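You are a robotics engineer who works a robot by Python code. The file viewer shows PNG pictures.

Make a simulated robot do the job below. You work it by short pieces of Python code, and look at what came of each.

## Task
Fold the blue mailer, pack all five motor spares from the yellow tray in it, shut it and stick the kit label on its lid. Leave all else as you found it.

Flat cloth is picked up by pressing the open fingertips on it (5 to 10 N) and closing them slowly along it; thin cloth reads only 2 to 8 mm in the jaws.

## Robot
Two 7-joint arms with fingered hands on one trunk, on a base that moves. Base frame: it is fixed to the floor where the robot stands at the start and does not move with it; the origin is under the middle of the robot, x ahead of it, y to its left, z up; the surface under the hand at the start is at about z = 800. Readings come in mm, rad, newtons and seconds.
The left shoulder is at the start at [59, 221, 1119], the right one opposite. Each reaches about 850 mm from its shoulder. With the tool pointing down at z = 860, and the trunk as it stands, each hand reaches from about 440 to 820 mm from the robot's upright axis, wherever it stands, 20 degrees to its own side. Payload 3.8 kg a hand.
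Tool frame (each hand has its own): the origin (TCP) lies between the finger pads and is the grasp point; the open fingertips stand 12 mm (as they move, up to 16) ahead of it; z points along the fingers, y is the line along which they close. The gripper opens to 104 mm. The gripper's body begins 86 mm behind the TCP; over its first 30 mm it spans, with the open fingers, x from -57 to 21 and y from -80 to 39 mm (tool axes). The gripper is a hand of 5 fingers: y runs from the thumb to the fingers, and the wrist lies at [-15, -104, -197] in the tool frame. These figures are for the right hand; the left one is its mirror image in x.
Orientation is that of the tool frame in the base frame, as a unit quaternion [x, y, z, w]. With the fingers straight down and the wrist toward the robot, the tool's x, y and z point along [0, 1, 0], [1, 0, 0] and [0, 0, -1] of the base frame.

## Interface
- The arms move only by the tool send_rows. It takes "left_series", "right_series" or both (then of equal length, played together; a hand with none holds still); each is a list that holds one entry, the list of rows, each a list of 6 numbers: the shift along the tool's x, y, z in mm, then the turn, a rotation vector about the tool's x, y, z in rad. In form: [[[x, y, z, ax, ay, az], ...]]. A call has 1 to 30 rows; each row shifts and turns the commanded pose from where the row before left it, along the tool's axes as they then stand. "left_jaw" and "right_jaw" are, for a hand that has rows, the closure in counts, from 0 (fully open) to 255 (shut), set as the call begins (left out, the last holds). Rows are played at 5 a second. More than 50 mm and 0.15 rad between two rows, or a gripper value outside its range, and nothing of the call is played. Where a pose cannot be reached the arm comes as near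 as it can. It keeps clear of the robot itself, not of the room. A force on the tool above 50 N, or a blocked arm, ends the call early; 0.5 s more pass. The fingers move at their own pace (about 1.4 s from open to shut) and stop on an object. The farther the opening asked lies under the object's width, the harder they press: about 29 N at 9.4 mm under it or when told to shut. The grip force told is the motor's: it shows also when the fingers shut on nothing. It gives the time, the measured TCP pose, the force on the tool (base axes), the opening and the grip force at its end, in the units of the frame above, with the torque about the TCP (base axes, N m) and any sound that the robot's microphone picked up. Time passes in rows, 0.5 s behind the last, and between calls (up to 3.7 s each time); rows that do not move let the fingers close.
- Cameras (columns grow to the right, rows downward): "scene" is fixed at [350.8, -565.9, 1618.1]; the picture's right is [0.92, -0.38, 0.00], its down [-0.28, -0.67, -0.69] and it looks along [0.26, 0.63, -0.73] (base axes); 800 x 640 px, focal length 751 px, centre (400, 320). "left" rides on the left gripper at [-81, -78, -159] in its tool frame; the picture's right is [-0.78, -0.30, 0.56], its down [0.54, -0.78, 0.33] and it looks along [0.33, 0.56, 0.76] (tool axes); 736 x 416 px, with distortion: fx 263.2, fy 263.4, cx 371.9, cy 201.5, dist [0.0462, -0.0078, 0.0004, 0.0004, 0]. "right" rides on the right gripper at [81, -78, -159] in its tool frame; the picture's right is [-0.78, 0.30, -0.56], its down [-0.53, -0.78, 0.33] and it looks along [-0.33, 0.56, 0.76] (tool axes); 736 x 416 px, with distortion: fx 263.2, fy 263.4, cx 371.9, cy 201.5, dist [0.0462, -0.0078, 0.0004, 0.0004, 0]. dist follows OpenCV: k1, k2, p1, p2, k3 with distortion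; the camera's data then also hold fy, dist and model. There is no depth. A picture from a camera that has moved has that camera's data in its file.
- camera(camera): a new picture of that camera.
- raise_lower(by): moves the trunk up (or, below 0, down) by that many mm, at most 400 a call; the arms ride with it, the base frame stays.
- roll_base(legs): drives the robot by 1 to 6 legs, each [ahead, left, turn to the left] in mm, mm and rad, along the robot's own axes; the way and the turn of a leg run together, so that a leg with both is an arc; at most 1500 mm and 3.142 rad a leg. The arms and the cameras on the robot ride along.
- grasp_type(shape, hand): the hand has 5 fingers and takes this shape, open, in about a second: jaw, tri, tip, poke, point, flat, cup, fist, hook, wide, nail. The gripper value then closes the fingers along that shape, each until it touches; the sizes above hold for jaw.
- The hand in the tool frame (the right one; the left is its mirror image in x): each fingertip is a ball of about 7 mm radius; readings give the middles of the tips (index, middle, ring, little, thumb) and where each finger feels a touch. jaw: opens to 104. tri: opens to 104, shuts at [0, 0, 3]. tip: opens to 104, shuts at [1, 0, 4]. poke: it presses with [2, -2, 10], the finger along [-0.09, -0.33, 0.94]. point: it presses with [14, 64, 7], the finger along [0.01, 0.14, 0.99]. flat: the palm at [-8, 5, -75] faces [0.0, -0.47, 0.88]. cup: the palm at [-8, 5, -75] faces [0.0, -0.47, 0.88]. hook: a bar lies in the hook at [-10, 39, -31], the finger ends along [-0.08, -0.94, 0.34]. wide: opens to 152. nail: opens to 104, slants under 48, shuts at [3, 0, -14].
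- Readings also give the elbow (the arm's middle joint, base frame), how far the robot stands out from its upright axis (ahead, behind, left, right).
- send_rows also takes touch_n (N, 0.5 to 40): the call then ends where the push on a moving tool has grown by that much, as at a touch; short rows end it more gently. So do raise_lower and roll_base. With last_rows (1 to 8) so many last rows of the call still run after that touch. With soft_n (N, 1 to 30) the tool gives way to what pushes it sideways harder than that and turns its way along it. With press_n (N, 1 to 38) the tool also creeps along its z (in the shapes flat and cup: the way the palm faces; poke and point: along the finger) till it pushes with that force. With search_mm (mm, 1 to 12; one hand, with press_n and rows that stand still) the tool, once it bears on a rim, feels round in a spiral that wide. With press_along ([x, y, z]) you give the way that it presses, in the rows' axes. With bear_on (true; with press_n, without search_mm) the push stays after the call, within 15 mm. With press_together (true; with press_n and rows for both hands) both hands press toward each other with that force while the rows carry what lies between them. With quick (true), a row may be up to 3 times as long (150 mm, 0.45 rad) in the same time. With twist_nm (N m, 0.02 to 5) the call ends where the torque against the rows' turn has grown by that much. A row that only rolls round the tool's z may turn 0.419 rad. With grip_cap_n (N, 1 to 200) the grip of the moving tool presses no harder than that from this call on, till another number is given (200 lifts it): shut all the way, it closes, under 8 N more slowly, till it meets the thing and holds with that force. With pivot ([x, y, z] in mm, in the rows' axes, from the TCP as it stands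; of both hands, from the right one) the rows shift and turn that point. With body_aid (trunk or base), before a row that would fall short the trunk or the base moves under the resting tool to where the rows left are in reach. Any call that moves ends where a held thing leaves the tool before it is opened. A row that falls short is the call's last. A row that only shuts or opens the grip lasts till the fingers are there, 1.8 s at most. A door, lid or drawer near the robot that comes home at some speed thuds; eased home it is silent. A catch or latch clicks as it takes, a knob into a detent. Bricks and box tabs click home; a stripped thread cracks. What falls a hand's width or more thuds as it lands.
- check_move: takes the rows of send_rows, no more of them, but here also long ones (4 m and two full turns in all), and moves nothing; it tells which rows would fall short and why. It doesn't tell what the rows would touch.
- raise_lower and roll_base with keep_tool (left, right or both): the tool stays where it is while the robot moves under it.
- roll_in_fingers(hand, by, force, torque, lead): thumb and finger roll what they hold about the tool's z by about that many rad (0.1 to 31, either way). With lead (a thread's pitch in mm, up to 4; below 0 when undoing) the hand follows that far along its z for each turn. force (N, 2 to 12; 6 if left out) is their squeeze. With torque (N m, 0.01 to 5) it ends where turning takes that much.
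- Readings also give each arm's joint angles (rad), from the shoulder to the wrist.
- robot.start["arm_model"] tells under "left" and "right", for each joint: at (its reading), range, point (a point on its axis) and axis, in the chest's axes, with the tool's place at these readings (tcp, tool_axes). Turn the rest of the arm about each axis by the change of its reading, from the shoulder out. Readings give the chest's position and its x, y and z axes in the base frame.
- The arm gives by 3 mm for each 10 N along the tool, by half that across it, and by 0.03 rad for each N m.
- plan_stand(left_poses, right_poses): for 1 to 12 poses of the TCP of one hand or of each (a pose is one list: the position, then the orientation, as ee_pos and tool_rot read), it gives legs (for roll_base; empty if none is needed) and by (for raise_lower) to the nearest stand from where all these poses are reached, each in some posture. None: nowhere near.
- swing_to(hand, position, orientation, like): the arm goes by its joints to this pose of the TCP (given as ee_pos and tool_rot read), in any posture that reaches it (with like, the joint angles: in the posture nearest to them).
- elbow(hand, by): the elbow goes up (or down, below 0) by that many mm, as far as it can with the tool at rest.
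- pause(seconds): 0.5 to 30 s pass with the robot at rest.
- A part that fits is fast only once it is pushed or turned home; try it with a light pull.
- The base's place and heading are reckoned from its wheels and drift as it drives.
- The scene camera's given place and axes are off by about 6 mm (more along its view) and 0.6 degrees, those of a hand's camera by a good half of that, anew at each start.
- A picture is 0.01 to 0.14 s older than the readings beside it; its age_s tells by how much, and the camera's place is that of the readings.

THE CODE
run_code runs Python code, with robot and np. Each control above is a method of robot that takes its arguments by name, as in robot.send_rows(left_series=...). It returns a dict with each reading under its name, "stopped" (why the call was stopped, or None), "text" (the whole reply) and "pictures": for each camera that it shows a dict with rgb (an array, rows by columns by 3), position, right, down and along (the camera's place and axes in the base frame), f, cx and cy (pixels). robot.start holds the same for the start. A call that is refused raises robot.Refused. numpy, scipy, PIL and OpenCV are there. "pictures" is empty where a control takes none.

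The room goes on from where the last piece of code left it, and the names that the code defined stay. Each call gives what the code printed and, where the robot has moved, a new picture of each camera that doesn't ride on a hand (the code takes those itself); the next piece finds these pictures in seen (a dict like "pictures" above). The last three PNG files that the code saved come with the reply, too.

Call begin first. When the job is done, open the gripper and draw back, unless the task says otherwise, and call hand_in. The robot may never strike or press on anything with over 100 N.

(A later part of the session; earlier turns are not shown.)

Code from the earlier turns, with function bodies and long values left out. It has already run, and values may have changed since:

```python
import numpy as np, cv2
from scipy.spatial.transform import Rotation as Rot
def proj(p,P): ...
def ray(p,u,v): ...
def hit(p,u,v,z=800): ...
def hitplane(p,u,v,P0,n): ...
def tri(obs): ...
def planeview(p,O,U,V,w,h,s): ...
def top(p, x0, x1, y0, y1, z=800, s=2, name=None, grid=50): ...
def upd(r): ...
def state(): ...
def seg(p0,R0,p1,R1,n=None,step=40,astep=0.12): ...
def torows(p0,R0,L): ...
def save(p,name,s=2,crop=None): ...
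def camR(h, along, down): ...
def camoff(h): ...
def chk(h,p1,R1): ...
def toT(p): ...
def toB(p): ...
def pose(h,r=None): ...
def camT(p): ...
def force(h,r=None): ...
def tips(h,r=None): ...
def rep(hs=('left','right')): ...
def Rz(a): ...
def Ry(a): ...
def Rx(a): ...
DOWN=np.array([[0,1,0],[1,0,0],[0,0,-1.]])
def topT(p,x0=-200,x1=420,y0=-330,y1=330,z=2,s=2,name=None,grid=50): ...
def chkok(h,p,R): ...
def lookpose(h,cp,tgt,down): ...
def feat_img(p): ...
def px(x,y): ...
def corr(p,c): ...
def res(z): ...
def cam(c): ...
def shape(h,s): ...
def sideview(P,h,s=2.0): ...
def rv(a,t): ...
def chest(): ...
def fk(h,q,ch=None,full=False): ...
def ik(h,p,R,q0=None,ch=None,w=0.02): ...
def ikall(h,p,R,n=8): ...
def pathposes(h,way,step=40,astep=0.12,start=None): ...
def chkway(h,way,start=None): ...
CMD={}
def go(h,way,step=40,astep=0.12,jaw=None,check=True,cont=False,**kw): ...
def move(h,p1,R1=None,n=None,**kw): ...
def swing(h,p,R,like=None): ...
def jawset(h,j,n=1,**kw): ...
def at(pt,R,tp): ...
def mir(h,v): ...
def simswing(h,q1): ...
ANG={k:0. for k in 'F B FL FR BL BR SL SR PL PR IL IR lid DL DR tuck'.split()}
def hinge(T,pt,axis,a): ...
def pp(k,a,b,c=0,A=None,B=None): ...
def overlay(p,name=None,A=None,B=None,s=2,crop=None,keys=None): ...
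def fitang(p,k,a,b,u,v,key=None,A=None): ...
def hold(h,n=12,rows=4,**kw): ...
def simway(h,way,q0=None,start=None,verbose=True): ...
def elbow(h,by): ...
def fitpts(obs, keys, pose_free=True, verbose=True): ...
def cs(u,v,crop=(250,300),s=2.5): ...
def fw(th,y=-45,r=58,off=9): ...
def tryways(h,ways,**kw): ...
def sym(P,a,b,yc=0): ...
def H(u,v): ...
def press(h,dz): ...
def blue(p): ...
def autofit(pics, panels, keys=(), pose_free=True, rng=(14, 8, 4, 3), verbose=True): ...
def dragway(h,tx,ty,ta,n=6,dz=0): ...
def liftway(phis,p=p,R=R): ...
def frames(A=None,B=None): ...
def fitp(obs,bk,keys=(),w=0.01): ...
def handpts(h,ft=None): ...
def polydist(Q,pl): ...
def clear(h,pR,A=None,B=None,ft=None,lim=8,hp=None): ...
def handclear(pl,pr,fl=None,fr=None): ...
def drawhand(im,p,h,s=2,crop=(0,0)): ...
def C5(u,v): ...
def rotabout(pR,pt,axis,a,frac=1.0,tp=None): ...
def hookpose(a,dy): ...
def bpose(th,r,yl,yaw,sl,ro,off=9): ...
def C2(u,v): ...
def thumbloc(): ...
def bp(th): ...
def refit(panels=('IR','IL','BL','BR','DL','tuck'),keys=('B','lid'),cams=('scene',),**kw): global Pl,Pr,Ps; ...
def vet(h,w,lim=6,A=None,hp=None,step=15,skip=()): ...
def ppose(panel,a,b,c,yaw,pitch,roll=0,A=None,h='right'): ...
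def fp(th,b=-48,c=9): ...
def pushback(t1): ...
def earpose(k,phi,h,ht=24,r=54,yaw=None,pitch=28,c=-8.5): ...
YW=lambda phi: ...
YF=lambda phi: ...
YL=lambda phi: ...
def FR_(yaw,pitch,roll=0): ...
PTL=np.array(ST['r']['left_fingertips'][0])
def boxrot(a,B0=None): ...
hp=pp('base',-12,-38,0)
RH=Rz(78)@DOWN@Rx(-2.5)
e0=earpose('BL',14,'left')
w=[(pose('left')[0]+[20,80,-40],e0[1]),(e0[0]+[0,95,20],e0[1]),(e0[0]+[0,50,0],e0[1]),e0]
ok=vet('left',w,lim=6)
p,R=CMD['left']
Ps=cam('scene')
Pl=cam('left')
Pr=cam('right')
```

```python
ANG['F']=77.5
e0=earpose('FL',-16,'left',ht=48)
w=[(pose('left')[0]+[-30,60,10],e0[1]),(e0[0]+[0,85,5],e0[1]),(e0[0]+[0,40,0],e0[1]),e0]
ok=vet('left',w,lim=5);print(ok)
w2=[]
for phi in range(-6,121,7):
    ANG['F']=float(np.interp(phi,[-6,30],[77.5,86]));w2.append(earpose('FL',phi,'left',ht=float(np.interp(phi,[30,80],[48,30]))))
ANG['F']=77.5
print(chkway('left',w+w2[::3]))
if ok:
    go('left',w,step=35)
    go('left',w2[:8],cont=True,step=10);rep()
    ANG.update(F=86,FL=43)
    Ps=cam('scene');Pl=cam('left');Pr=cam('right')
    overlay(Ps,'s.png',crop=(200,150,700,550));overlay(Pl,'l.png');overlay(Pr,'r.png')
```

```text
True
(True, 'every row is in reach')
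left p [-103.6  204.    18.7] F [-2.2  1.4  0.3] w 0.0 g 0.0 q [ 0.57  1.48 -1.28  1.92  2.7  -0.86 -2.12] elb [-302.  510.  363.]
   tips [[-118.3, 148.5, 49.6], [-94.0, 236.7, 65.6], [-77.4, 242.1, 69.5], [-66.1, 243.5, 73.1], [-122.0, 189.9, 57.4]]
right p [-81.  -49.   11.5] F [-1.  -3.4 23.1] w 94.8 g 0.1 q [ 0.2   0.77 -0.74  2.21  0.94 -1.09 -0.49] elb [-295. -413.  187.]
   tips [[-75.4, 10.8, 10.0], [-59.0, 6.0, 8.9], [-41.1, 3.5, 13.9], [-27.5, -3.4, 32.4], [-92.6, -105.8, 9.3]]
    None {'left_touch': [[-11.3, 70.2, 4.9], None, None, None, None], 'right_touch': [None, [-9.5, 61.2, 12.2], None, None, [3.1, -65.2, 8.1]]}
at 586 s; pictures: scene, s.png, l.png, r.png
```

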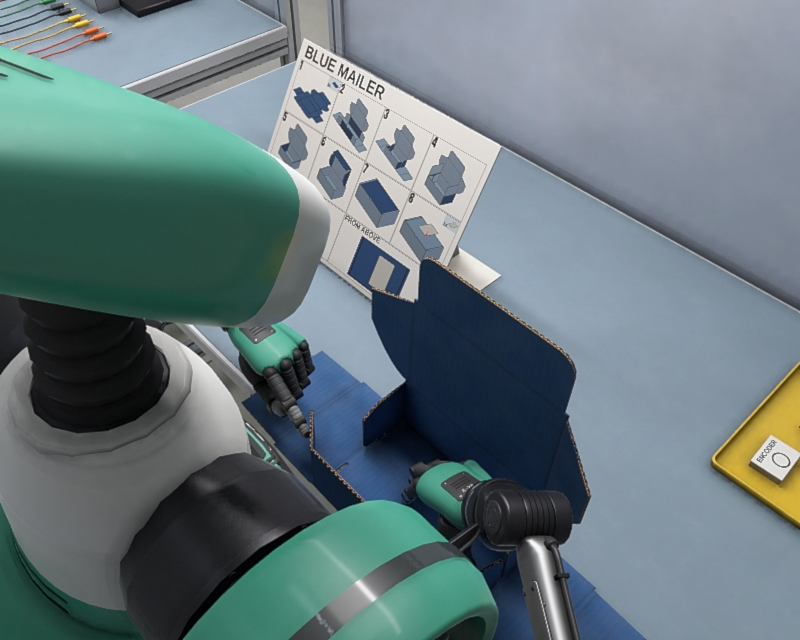

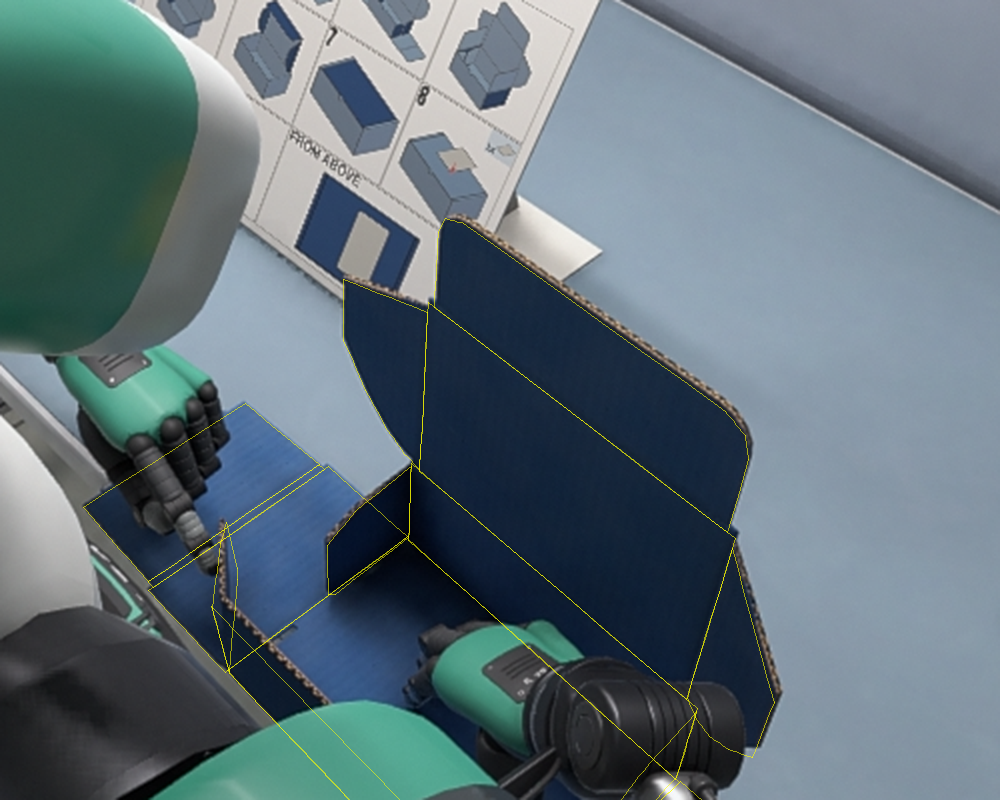

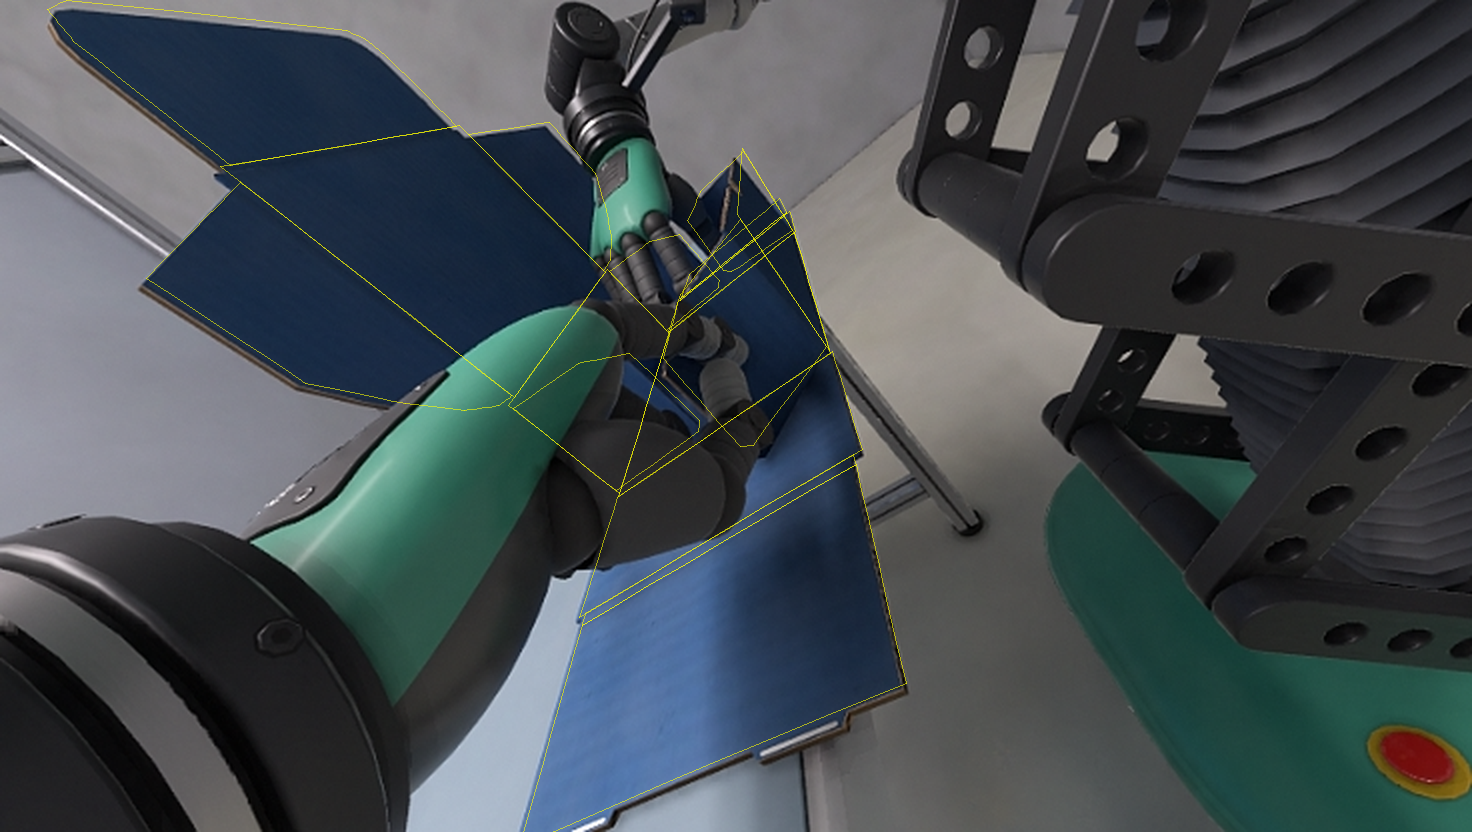

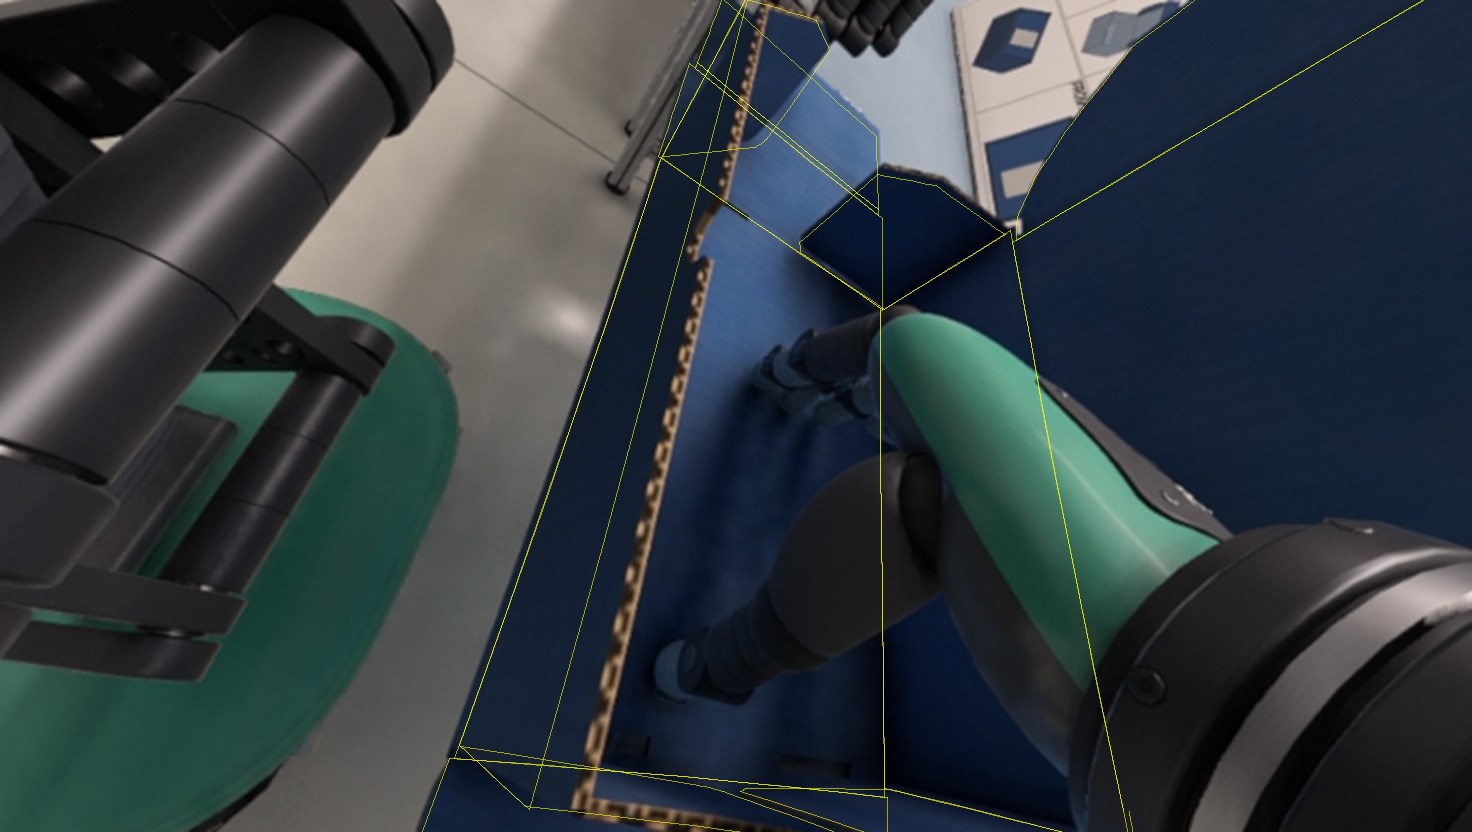

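```python
ANG['F']=90
w2=[earpose('FL',phi,'left',ht=float(np.interp(phi,[40,80],[44,30]))) for phi in range(43,121,7)]
go('left',w2,cont=True,step=10);rep()
Pr1=cam('right');overlay(Pr1,'r1.png',A={'FL':120})
go('left',[earpose('FL',phi,'left',ht=30) for phi in (110,98,86,74,62)],cont=True,step=12)
p,R=CMD['left'];go('left',[(p+[10,80,30],R)],cont=True)
ANG.update(FL=88)
Ps=cam('scene');Pl=cam('left');Pr=cam('right')
overlay(Pl,'l.png');overlay(Pr,'r.png')
```

```text
left p [-81.6 139.7   3. ] F [-0.3  1.4  0.8] w 0.0 g 0.1 q [ 0.6   1.29 -1.28  1.92  2.54 -0.73 -1.94] elb [-274.  492.  315.]
   tips [[-96.4, 84.1, 33.1], [-72.0, 172.3, 49.9], [-55.3, 177.7, 53.8], [-44.0, 179.1, 57.4], [-99.9, 125.5, 41.7]]
right p [-80.4 -47.6  12.4] F [ 1.7  1.2 19.4] w 96.3 g 0.0 q [ 0.2   0.77 -0.74  2.21  0.94 -1.08 -0.49] elb [-297. -411.  186.]
   tips [[-74.6, 12.3, 11.0], [-57.9, 9.4, 9.5], [-40.4, 4.9, 15.0], [-26.7, -2.0, 33.4], [-92.8, -106.1, 9.2]]
    None {'left_touch': [[-19.1, 69.4, 4.9], None, None, None, None], 'right_touch': [None, [-9.0, 63.4, 11.2], None, None, [3.0, -65.9, 6.2]]}
at 596 s; pictures: scene, r1.png, l.png, r.png
```

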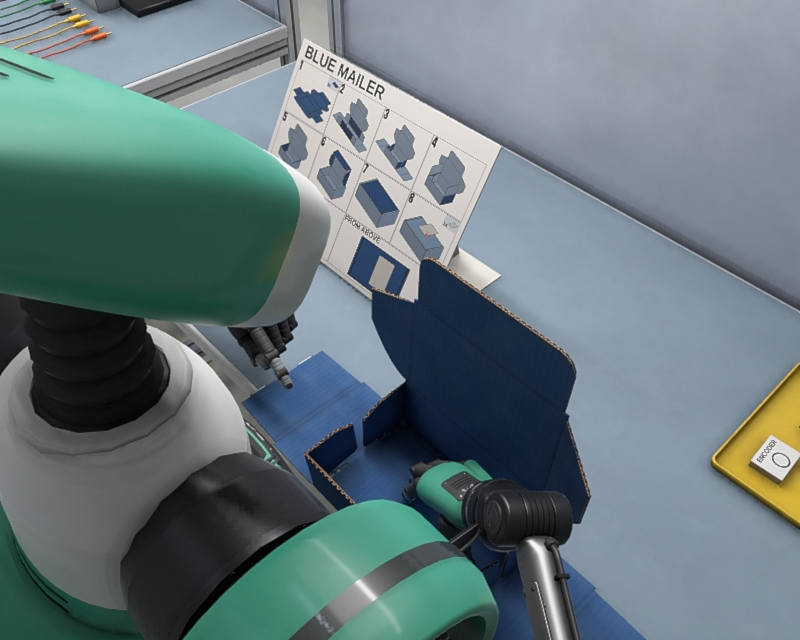

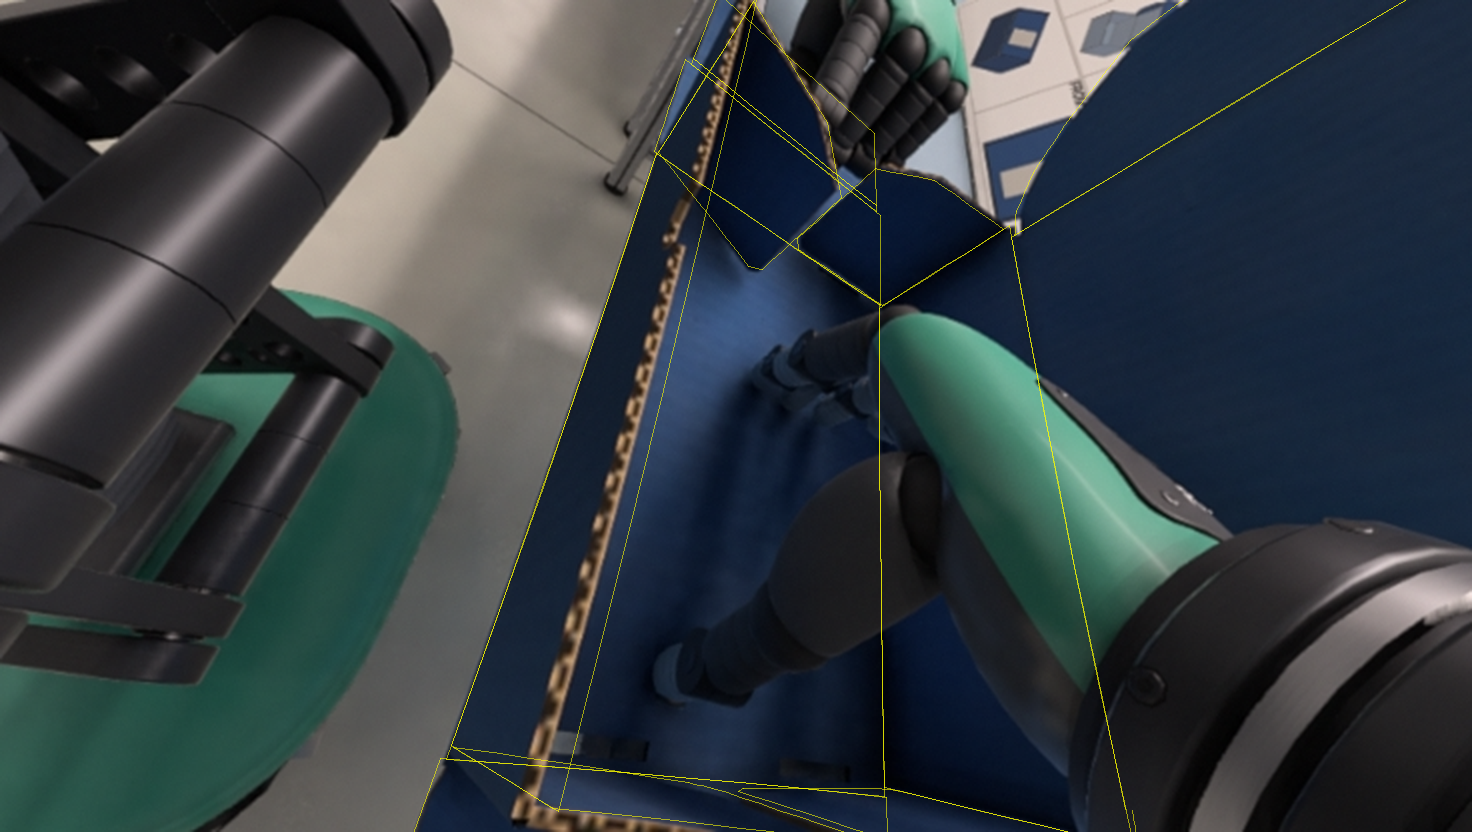

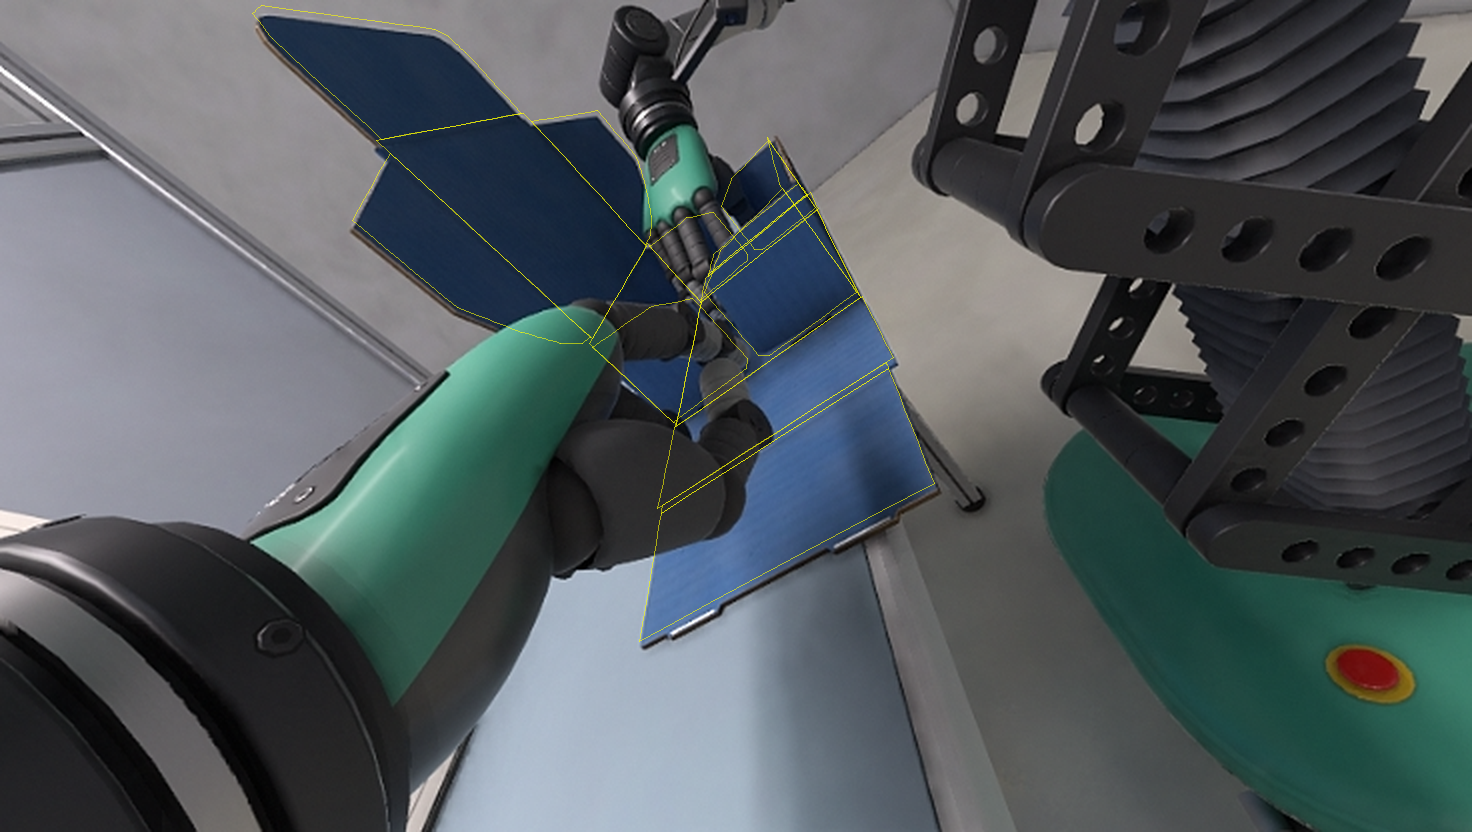

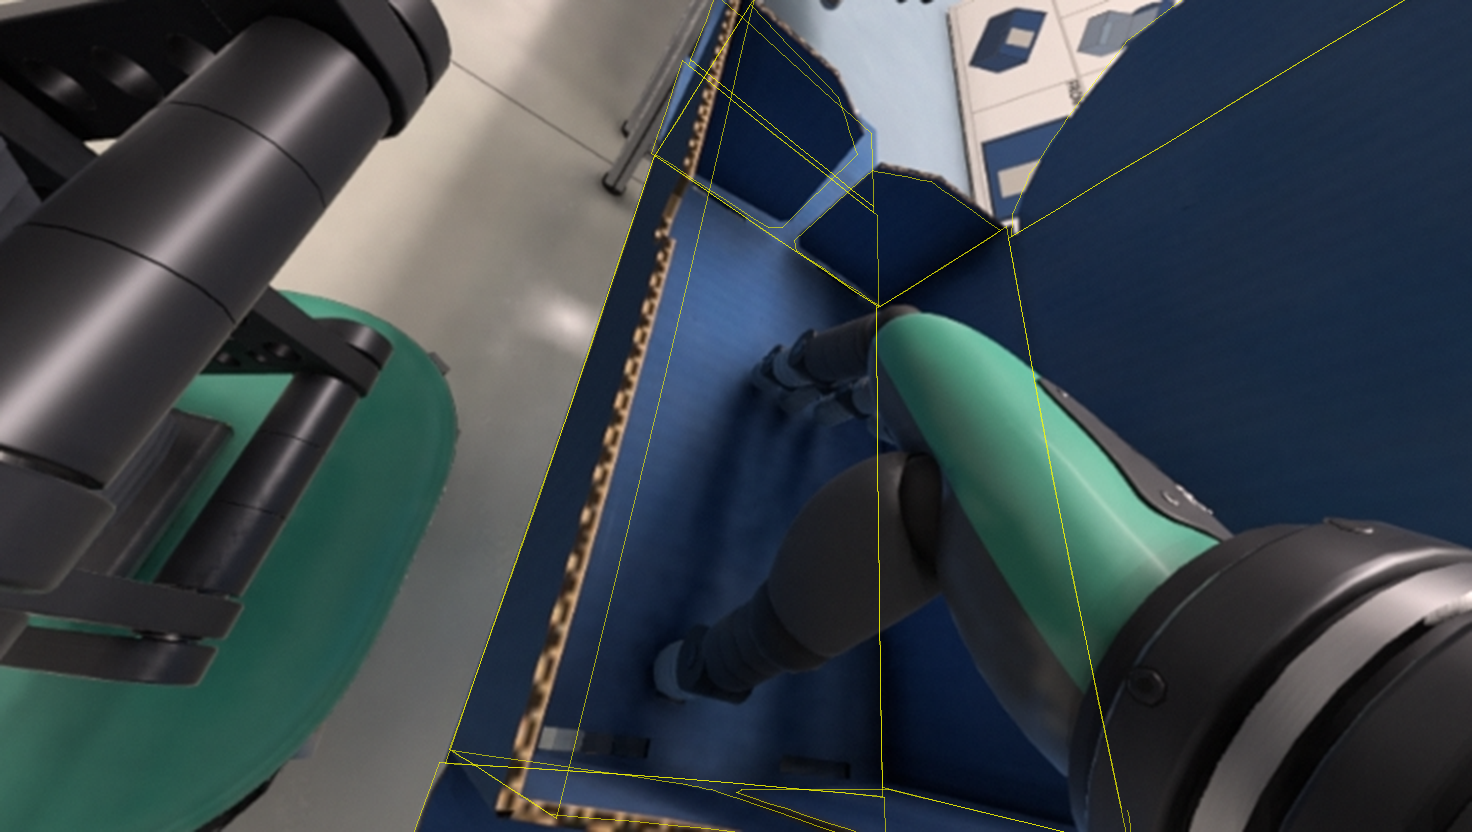

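```python
ANG.update(F=86,FL=84,DL=0.5)
hpL=handpts('left')
res=[]
for yaw in(-90,-75,-60,-45):
  for pitch in(10,20,30,40):
    for roll in(-30,0,30):
        R=FR_(yaw,pitch,roll)
        pR=at(pp('IL',-60,66,-11),R,PTL)
        c=clear('left',pR,lim=4,hp=hpL)
        bad={k:v for k,v in c.items() if not(k=='idx-IL' and v>=0)}
        if bad: continue
        q,e,m=ik('left',*pR)
        pR2=at(pp('IL',-55,60,-8.5,A={'SL':90}),R,PTL);q2,e2,m2=ik('left',*pR2,q)
        print(yaw,pitch,roll,c,round(e),round(m,2),q.round(2),'|',round(e2),round(m2,2),clear('left',pR2,A={'SL':90},lim=4,hp=hpL))
```

```text
-60 10 -30 {'idx-IL': 2} 0 0.2 [-0.28  0.14  0.51  0.94  2.33 -1.81 -1.83] | 0 0.32 {'idx-IL': 0}
-60 20 -30 {'idx-IL': 1} 0 0.36 [-0.42  0.13  0.54  1.18  2.26 -1.65 -1.78] | 0 0.23 {'idx-IL': 0}
-45 10 -30 {'idx-IL': 2} 0 0.32 [-0.37 -0.03  0.61  1.08  2.38 -1.68 -1.9 ] | 0 0.21 {'idx-IL': 0}
-45 10 0 {'idx-IL': 2} 0 0.06 [-0.17  0.19  0.53  0.78  2.31 -1.95 -2.37] | 0 0.35 {'idx-IL': 0}
-45 20 -30 {'idx-IL': 1} 0 0.35 [-0.51 -0.05  0.6   1.31  2.32 -1.51 -1.86] | 0 0.08 {'idx-IL': 0}
-45 20 0 {'idx-IL': 1} 0 0.25 [-0.33  0.16  0.56  1.08  2.26 -1.76 -2.26] | 0 0.32 {'idx-IL': 0}
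at 596 s; pictures: none, as the robot has not moved
```

```python
def liftway(R0_,R1_,a0=-60,a1=-45,smax=90):
    out=[]
    for s in list(np.arange(0,smax+0.1,6)):
        t=np.clip((s-20)/60,0,1);R=R0_@Rot.from_rotvec(t*Rot.from_matrix(R0_.T@R1_).as_rotvec()).as_matrix()
        out.append(at(pp('IL',a0+(a1-a0)*t,62,-8.5,A={'SL':s}),R,PTL))
    return out
cands={}
for key in[(-60,20,-30),(-45,20,0),(-55,22,-15)]:
    R=FR_(*key);t0=pp('IL',-60,62,-12)
    w=[at([-140,290,70],FR_(-80,45,-10),PTL),at(t0+[-32,32,50],R,PTL),at(t0+[-32,32,-2],R,PTL),at(t0,R,PTL)]
    lw=liftway(R,FR_(-85,30,0))
    print(key,vet('left',w,lim=2),chkway('left',w+lw[::2]));cands[key]=(w,lw)
    print([clear('left',x,A={'SL':6*i},lim=3,hp=hpL) for i,x in enumerate(lw)][::2])
```

```text
[-152.  267.  -68.] {'idx-IL': 2}
(-60, 20, -30) True (True, 'every row is in reach')
[{'idx-IL': -2}, {'idx-IL': -1}, {'idx-IL': -1}, {'idx-IL': -1}, {'idx-IL': -1}, {'idx-IL': -1}, {'idx-IL': 0}, {'idx-IL': 0}]
   [-130.  283.  -70.] {'idx-IL': 2}
(-45, 20, 0) True (True, 'every row is in reach')
[{'idx-IL': -2}, {'idx-IL': -1}, {'idx-IL': -1}, {'idx-IL': -1}, {'idx-IL': -1}, {'idx-IL': -1}, {'idx-IL': 0}, {'idx-IL': 0}]
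   [-141.  276.  -70.] {'idx-IL': 1}
(-55, 22, -15) True (True, 'every row is in reach')
[{'idx-IL': -2}, {'idx-IL': -1}, {'idx-IL': -1}, {'idx-IL': -1}, {'idx-IL': -1}, {'idx-IL': -1}, {'idx-IL': 0}, {'idx-IL': 0}]
at 600 s; pictures: scene
```

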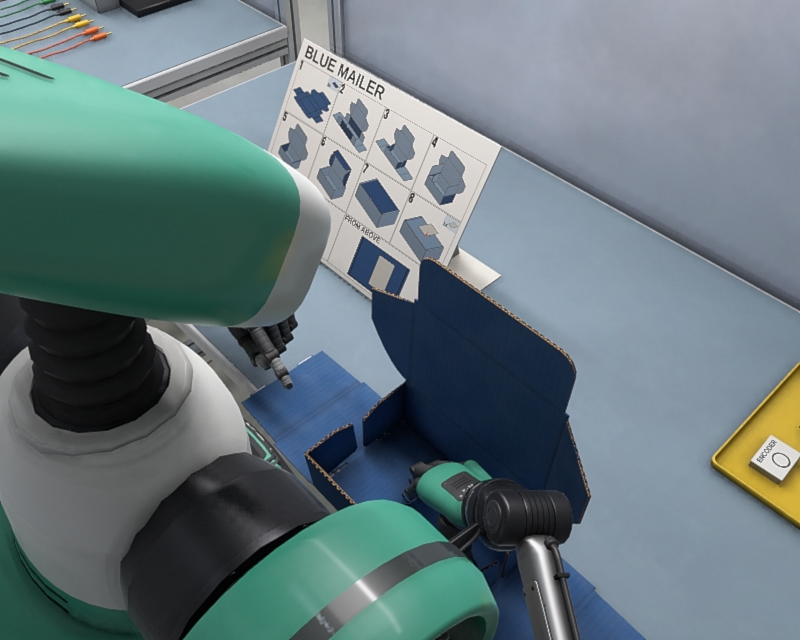

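```python
w,lw=cands[(-55,22,-15)]
print(clear('left',w[-1],lim=15),clear('left',w[-2],lim=15))
go('left',w[:3],step=35);rep()
Pl=cam('left');overlay(Pl,'l.png');Ps=cam('scene');overlay(Ps,'s.png',crop=(150,250,550,550),s=2.5)
```

```text
{'idx-IL': 1, 'idx-table': 5, 'ring-table': 13, 'lit-table': 9} {}
left p [-173.2  305.7  -71. ] F [-0.5  0.5 -0.5] w 0.0 g 0.0 q [-0.41  0.26  0.51  1.04  2.34 -1.78 -2.06] elb [-446.  307.  148.]
   tips [[-157.3, 287.9, -10.6], [-199.5, 355.8, -58.3], [-191.8, 371.4, -62.9], [-185.4, 381.4, -63.9], [-188.2, 310.7, -28.8]]
right p [-79.9 -49.1  12. ] F [ 2.1 -0.4 21. ] w 93.4 g 0.1 q [ 0.2   0.77 -0.74  2.21  0.94 -1.09 -0.49] elb [-297. -412.  185.]
   tips [[-74.1, 10.7, 10.4], [-57.0, 6.1, 10.5], [-39.9, 3.3, 14.3], [-26.2, -3.5, 32.8], [-92.4, -106.0, 9.3]]
    None {'right_touch': [None, [-8.6, 61.7, 10.4], None, None, [4.1, -64.9, 7.7]]}
at 608 s; pictures: scene, l.png, s.png
```

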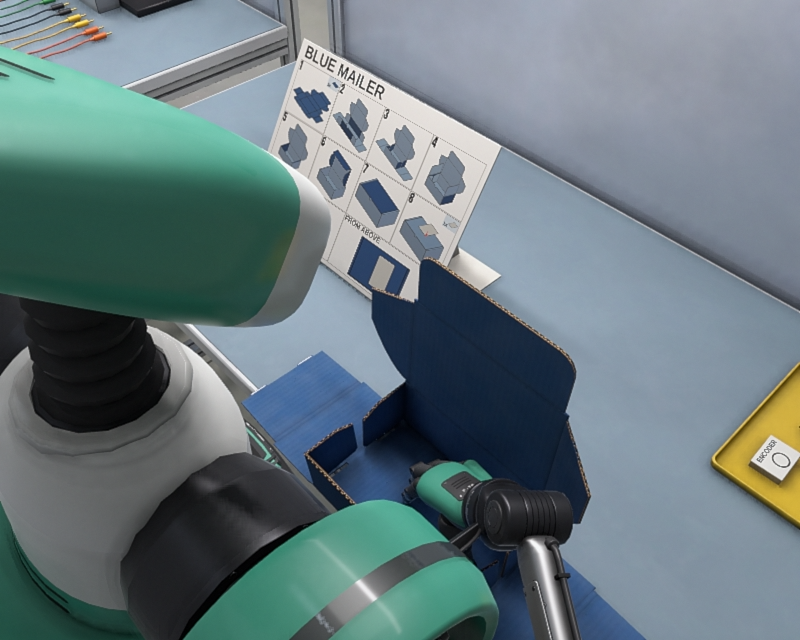

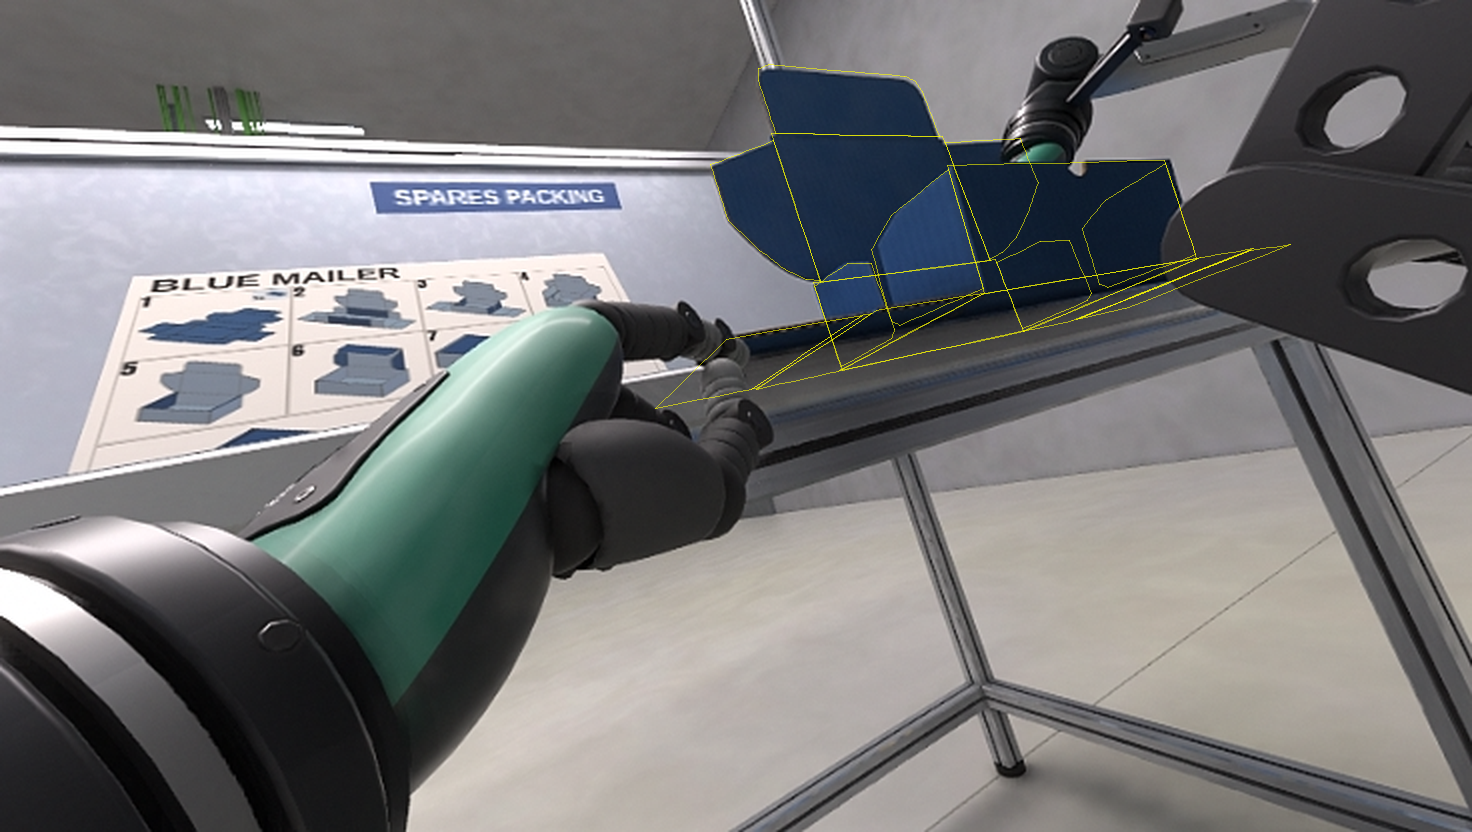

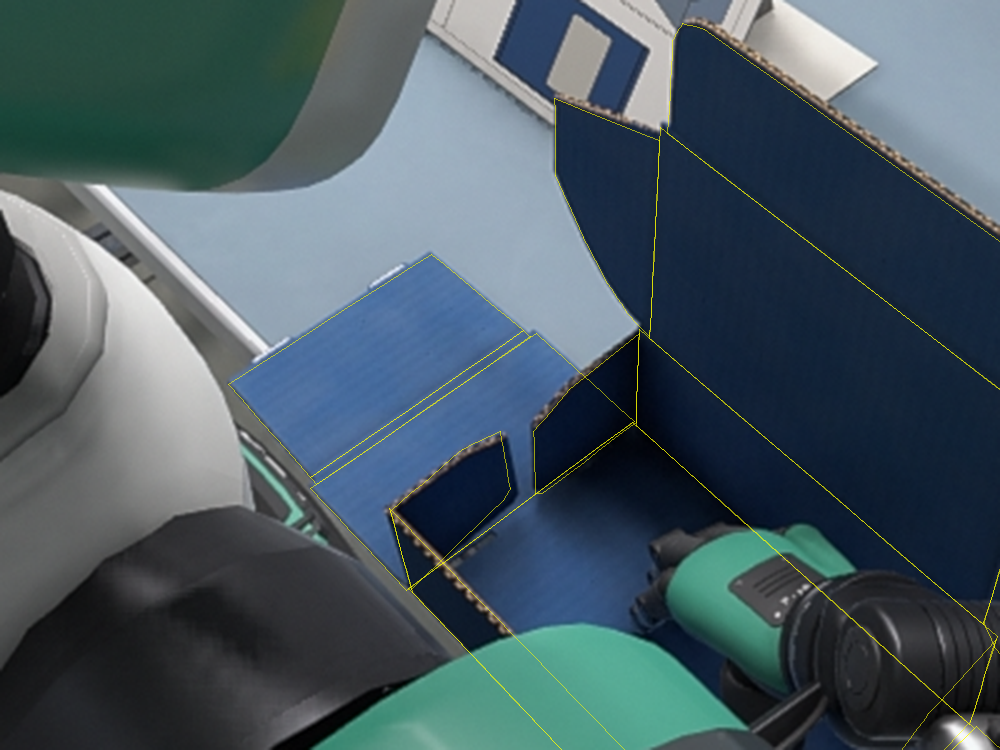

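```python
go('left',[w[3]],step=10,cont=True);rep('left')
go('left',lw[:9],step=12,cont=True);rep()
ANG['SL']=48
Pl=cam('left');overlay(Pl,'l.png');Ps=cam('scene');overlay(Ps,'s.png',crop=(150,250,550,550),s=2.5)
```

```text
left p [-141.7  275.3  -68.7] F [-0.6  0.7 -0.2] w 0.0 g 0.0 q [-0.4   0.22  0.46  1.14  2.33 -1.67 -2.04] elb [-445.  293.  142.]
   tips [[-125.6, 257.1, -8.4], [-167.6, 325.5, -55.7], [-159.9, 341.0, -60.2], [-153.4, 351.0, -61.2], [-156.5, 280.1, -26.4]]
    None {'right_touch': [None, [-8.8, 61.4, 11.0], None, None, [4.3, -64.5, 7.9]]}
left p [-123.2  240.7   49.2] F [-0.1  0.9 -1.2] w 96.0 g 0.1 q [-0.53  0.3   0.45  1.69  2.29 -1.59 -1.77] elb [-476.  317.  167.]
   tips [[-118.8, 213.5, 107.3], [-135.1, 294.9, 66.0], [-122.9, 307.9, 63.7], [-113.9, 315.6, 64.3], [-140.0, 245.9, 90.8]]
right p [-80.  -49.3  12.6] F [ 0.7 -1.1 19.7] w 94.5 g 0.0 q [ 0.2   0.77 -0.74  2.21  0.95 -1.08 -0.5 ] elb [-296. -414.  187.]
   tips [[-74.4, 10.6, 11.4], [-57.9, 6.5, 11.1], [-40.2, 3.2, 15.4], [-26.5, -3.8, 33.7], [-92.5, -106.2, 9.4]]
    None {'left_touch': [[-18.9, 67.9, 4.5], None, None, None, None], 'right_touch': [None, [-8.9, 61.8, 12.1], None, None, [4.0, -65.1, 8.9]]}
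at 617 s; pictures: scene, l.png, s.png
```

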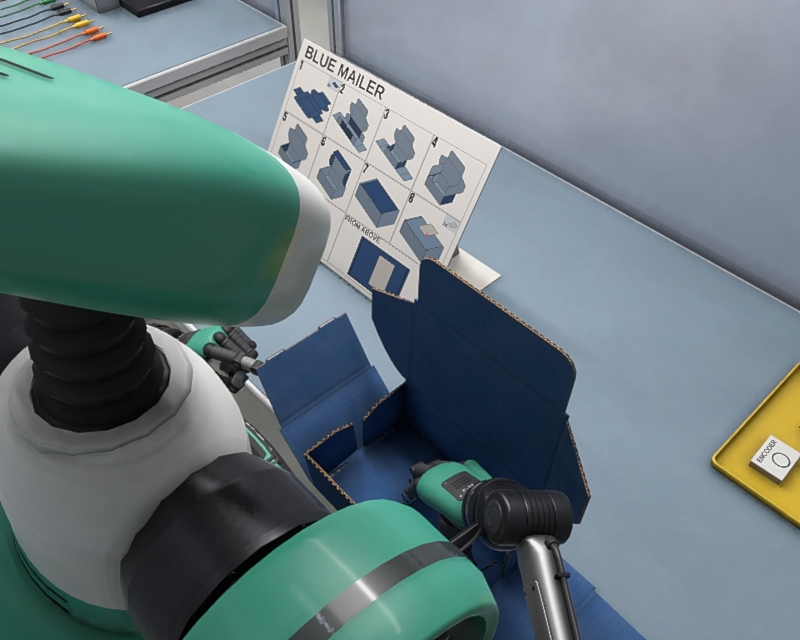

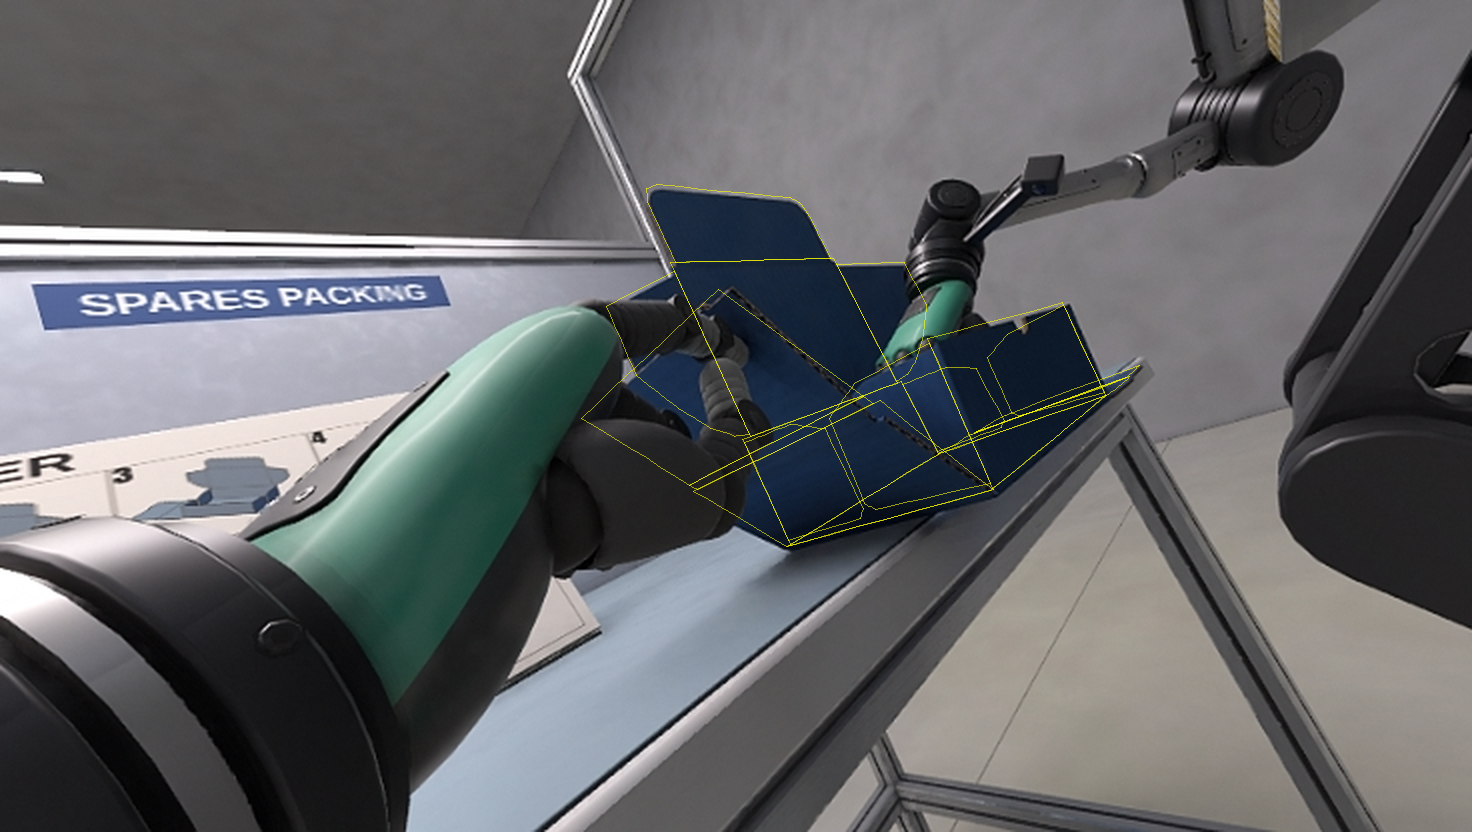

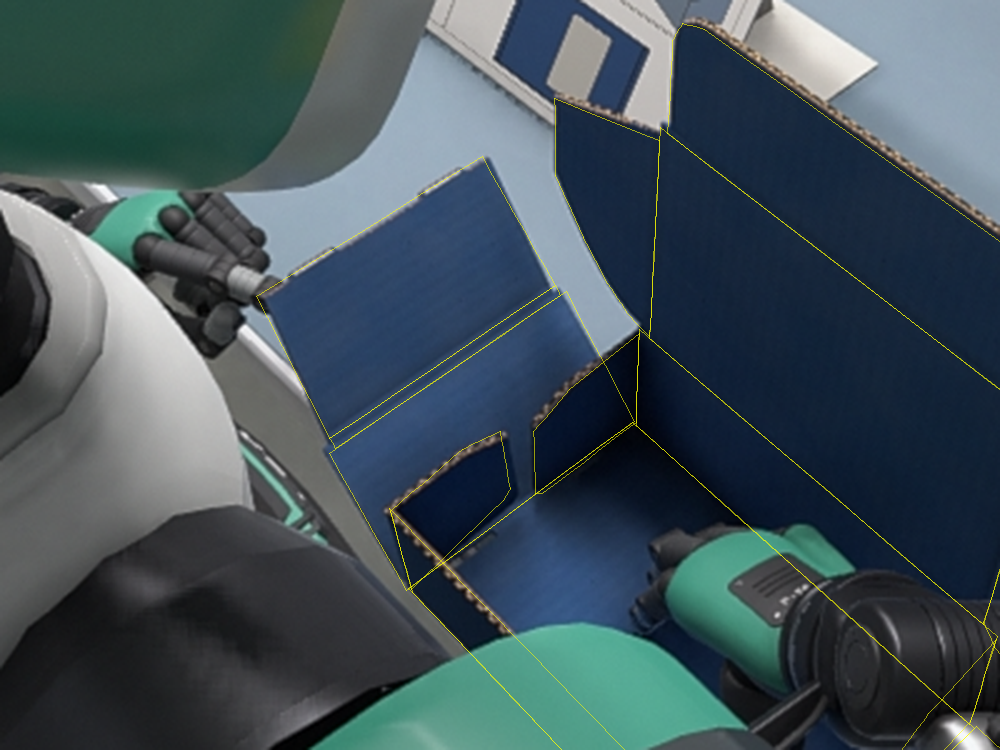

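```python
go('left',lw[9:],step=12,cont=True);rep()
ANG.update(SL=82,PL=8,IL=6)
Pl=cam('left');overlay(Pl,'l.png');Ps=cam('scene');overlay(Ps,'s.png',crop=(150,250,550,550),s=2.5);Pr=cam('right');overlay(Pr,'r.png')
```

```text
left p [-101.1  147.9   95.1] F [0.3 0.2 0.3] w 0.1 g 0.0 q [-0.37  0.4   0.22  1.89  2.15 -1.55 -1.65] elb [-429.  340.  155.]
   tips [[-111.6, 115.7, 149.8], [-96.5, 201.1, 117.6], [-80.6, 209.4, 117.9], [-69.6, 213.6, 120.1], [-119.8, 154.5, 135.6]]
right p [-79.9 -49.1  12.3] F [ 1.4  0.6 21.5] w 94.5 g 0.1 q [ 0.2   0.77 -0.74  2.21  0.94 -1.08 -0.49] elb [-295. -416.  188.]
   tips [[-74.2, 10.7, 11.0], [-57.7, 6.6, 10.7], [-40.0, 3.4, 15.0], [-26.4, -3.6, 33.4], [-92.3, -106.0, 9.2]]
    None {'left_touch': [[-17.8, 69.0, 5.4], None, None, None, None], 'right_touch': [None, [-9.0, 62.5, 12.3], None, None, [3.7, -64.6, 6.6]]}
at 624 s; pictures: scene, l.png, s.png, r.png
```

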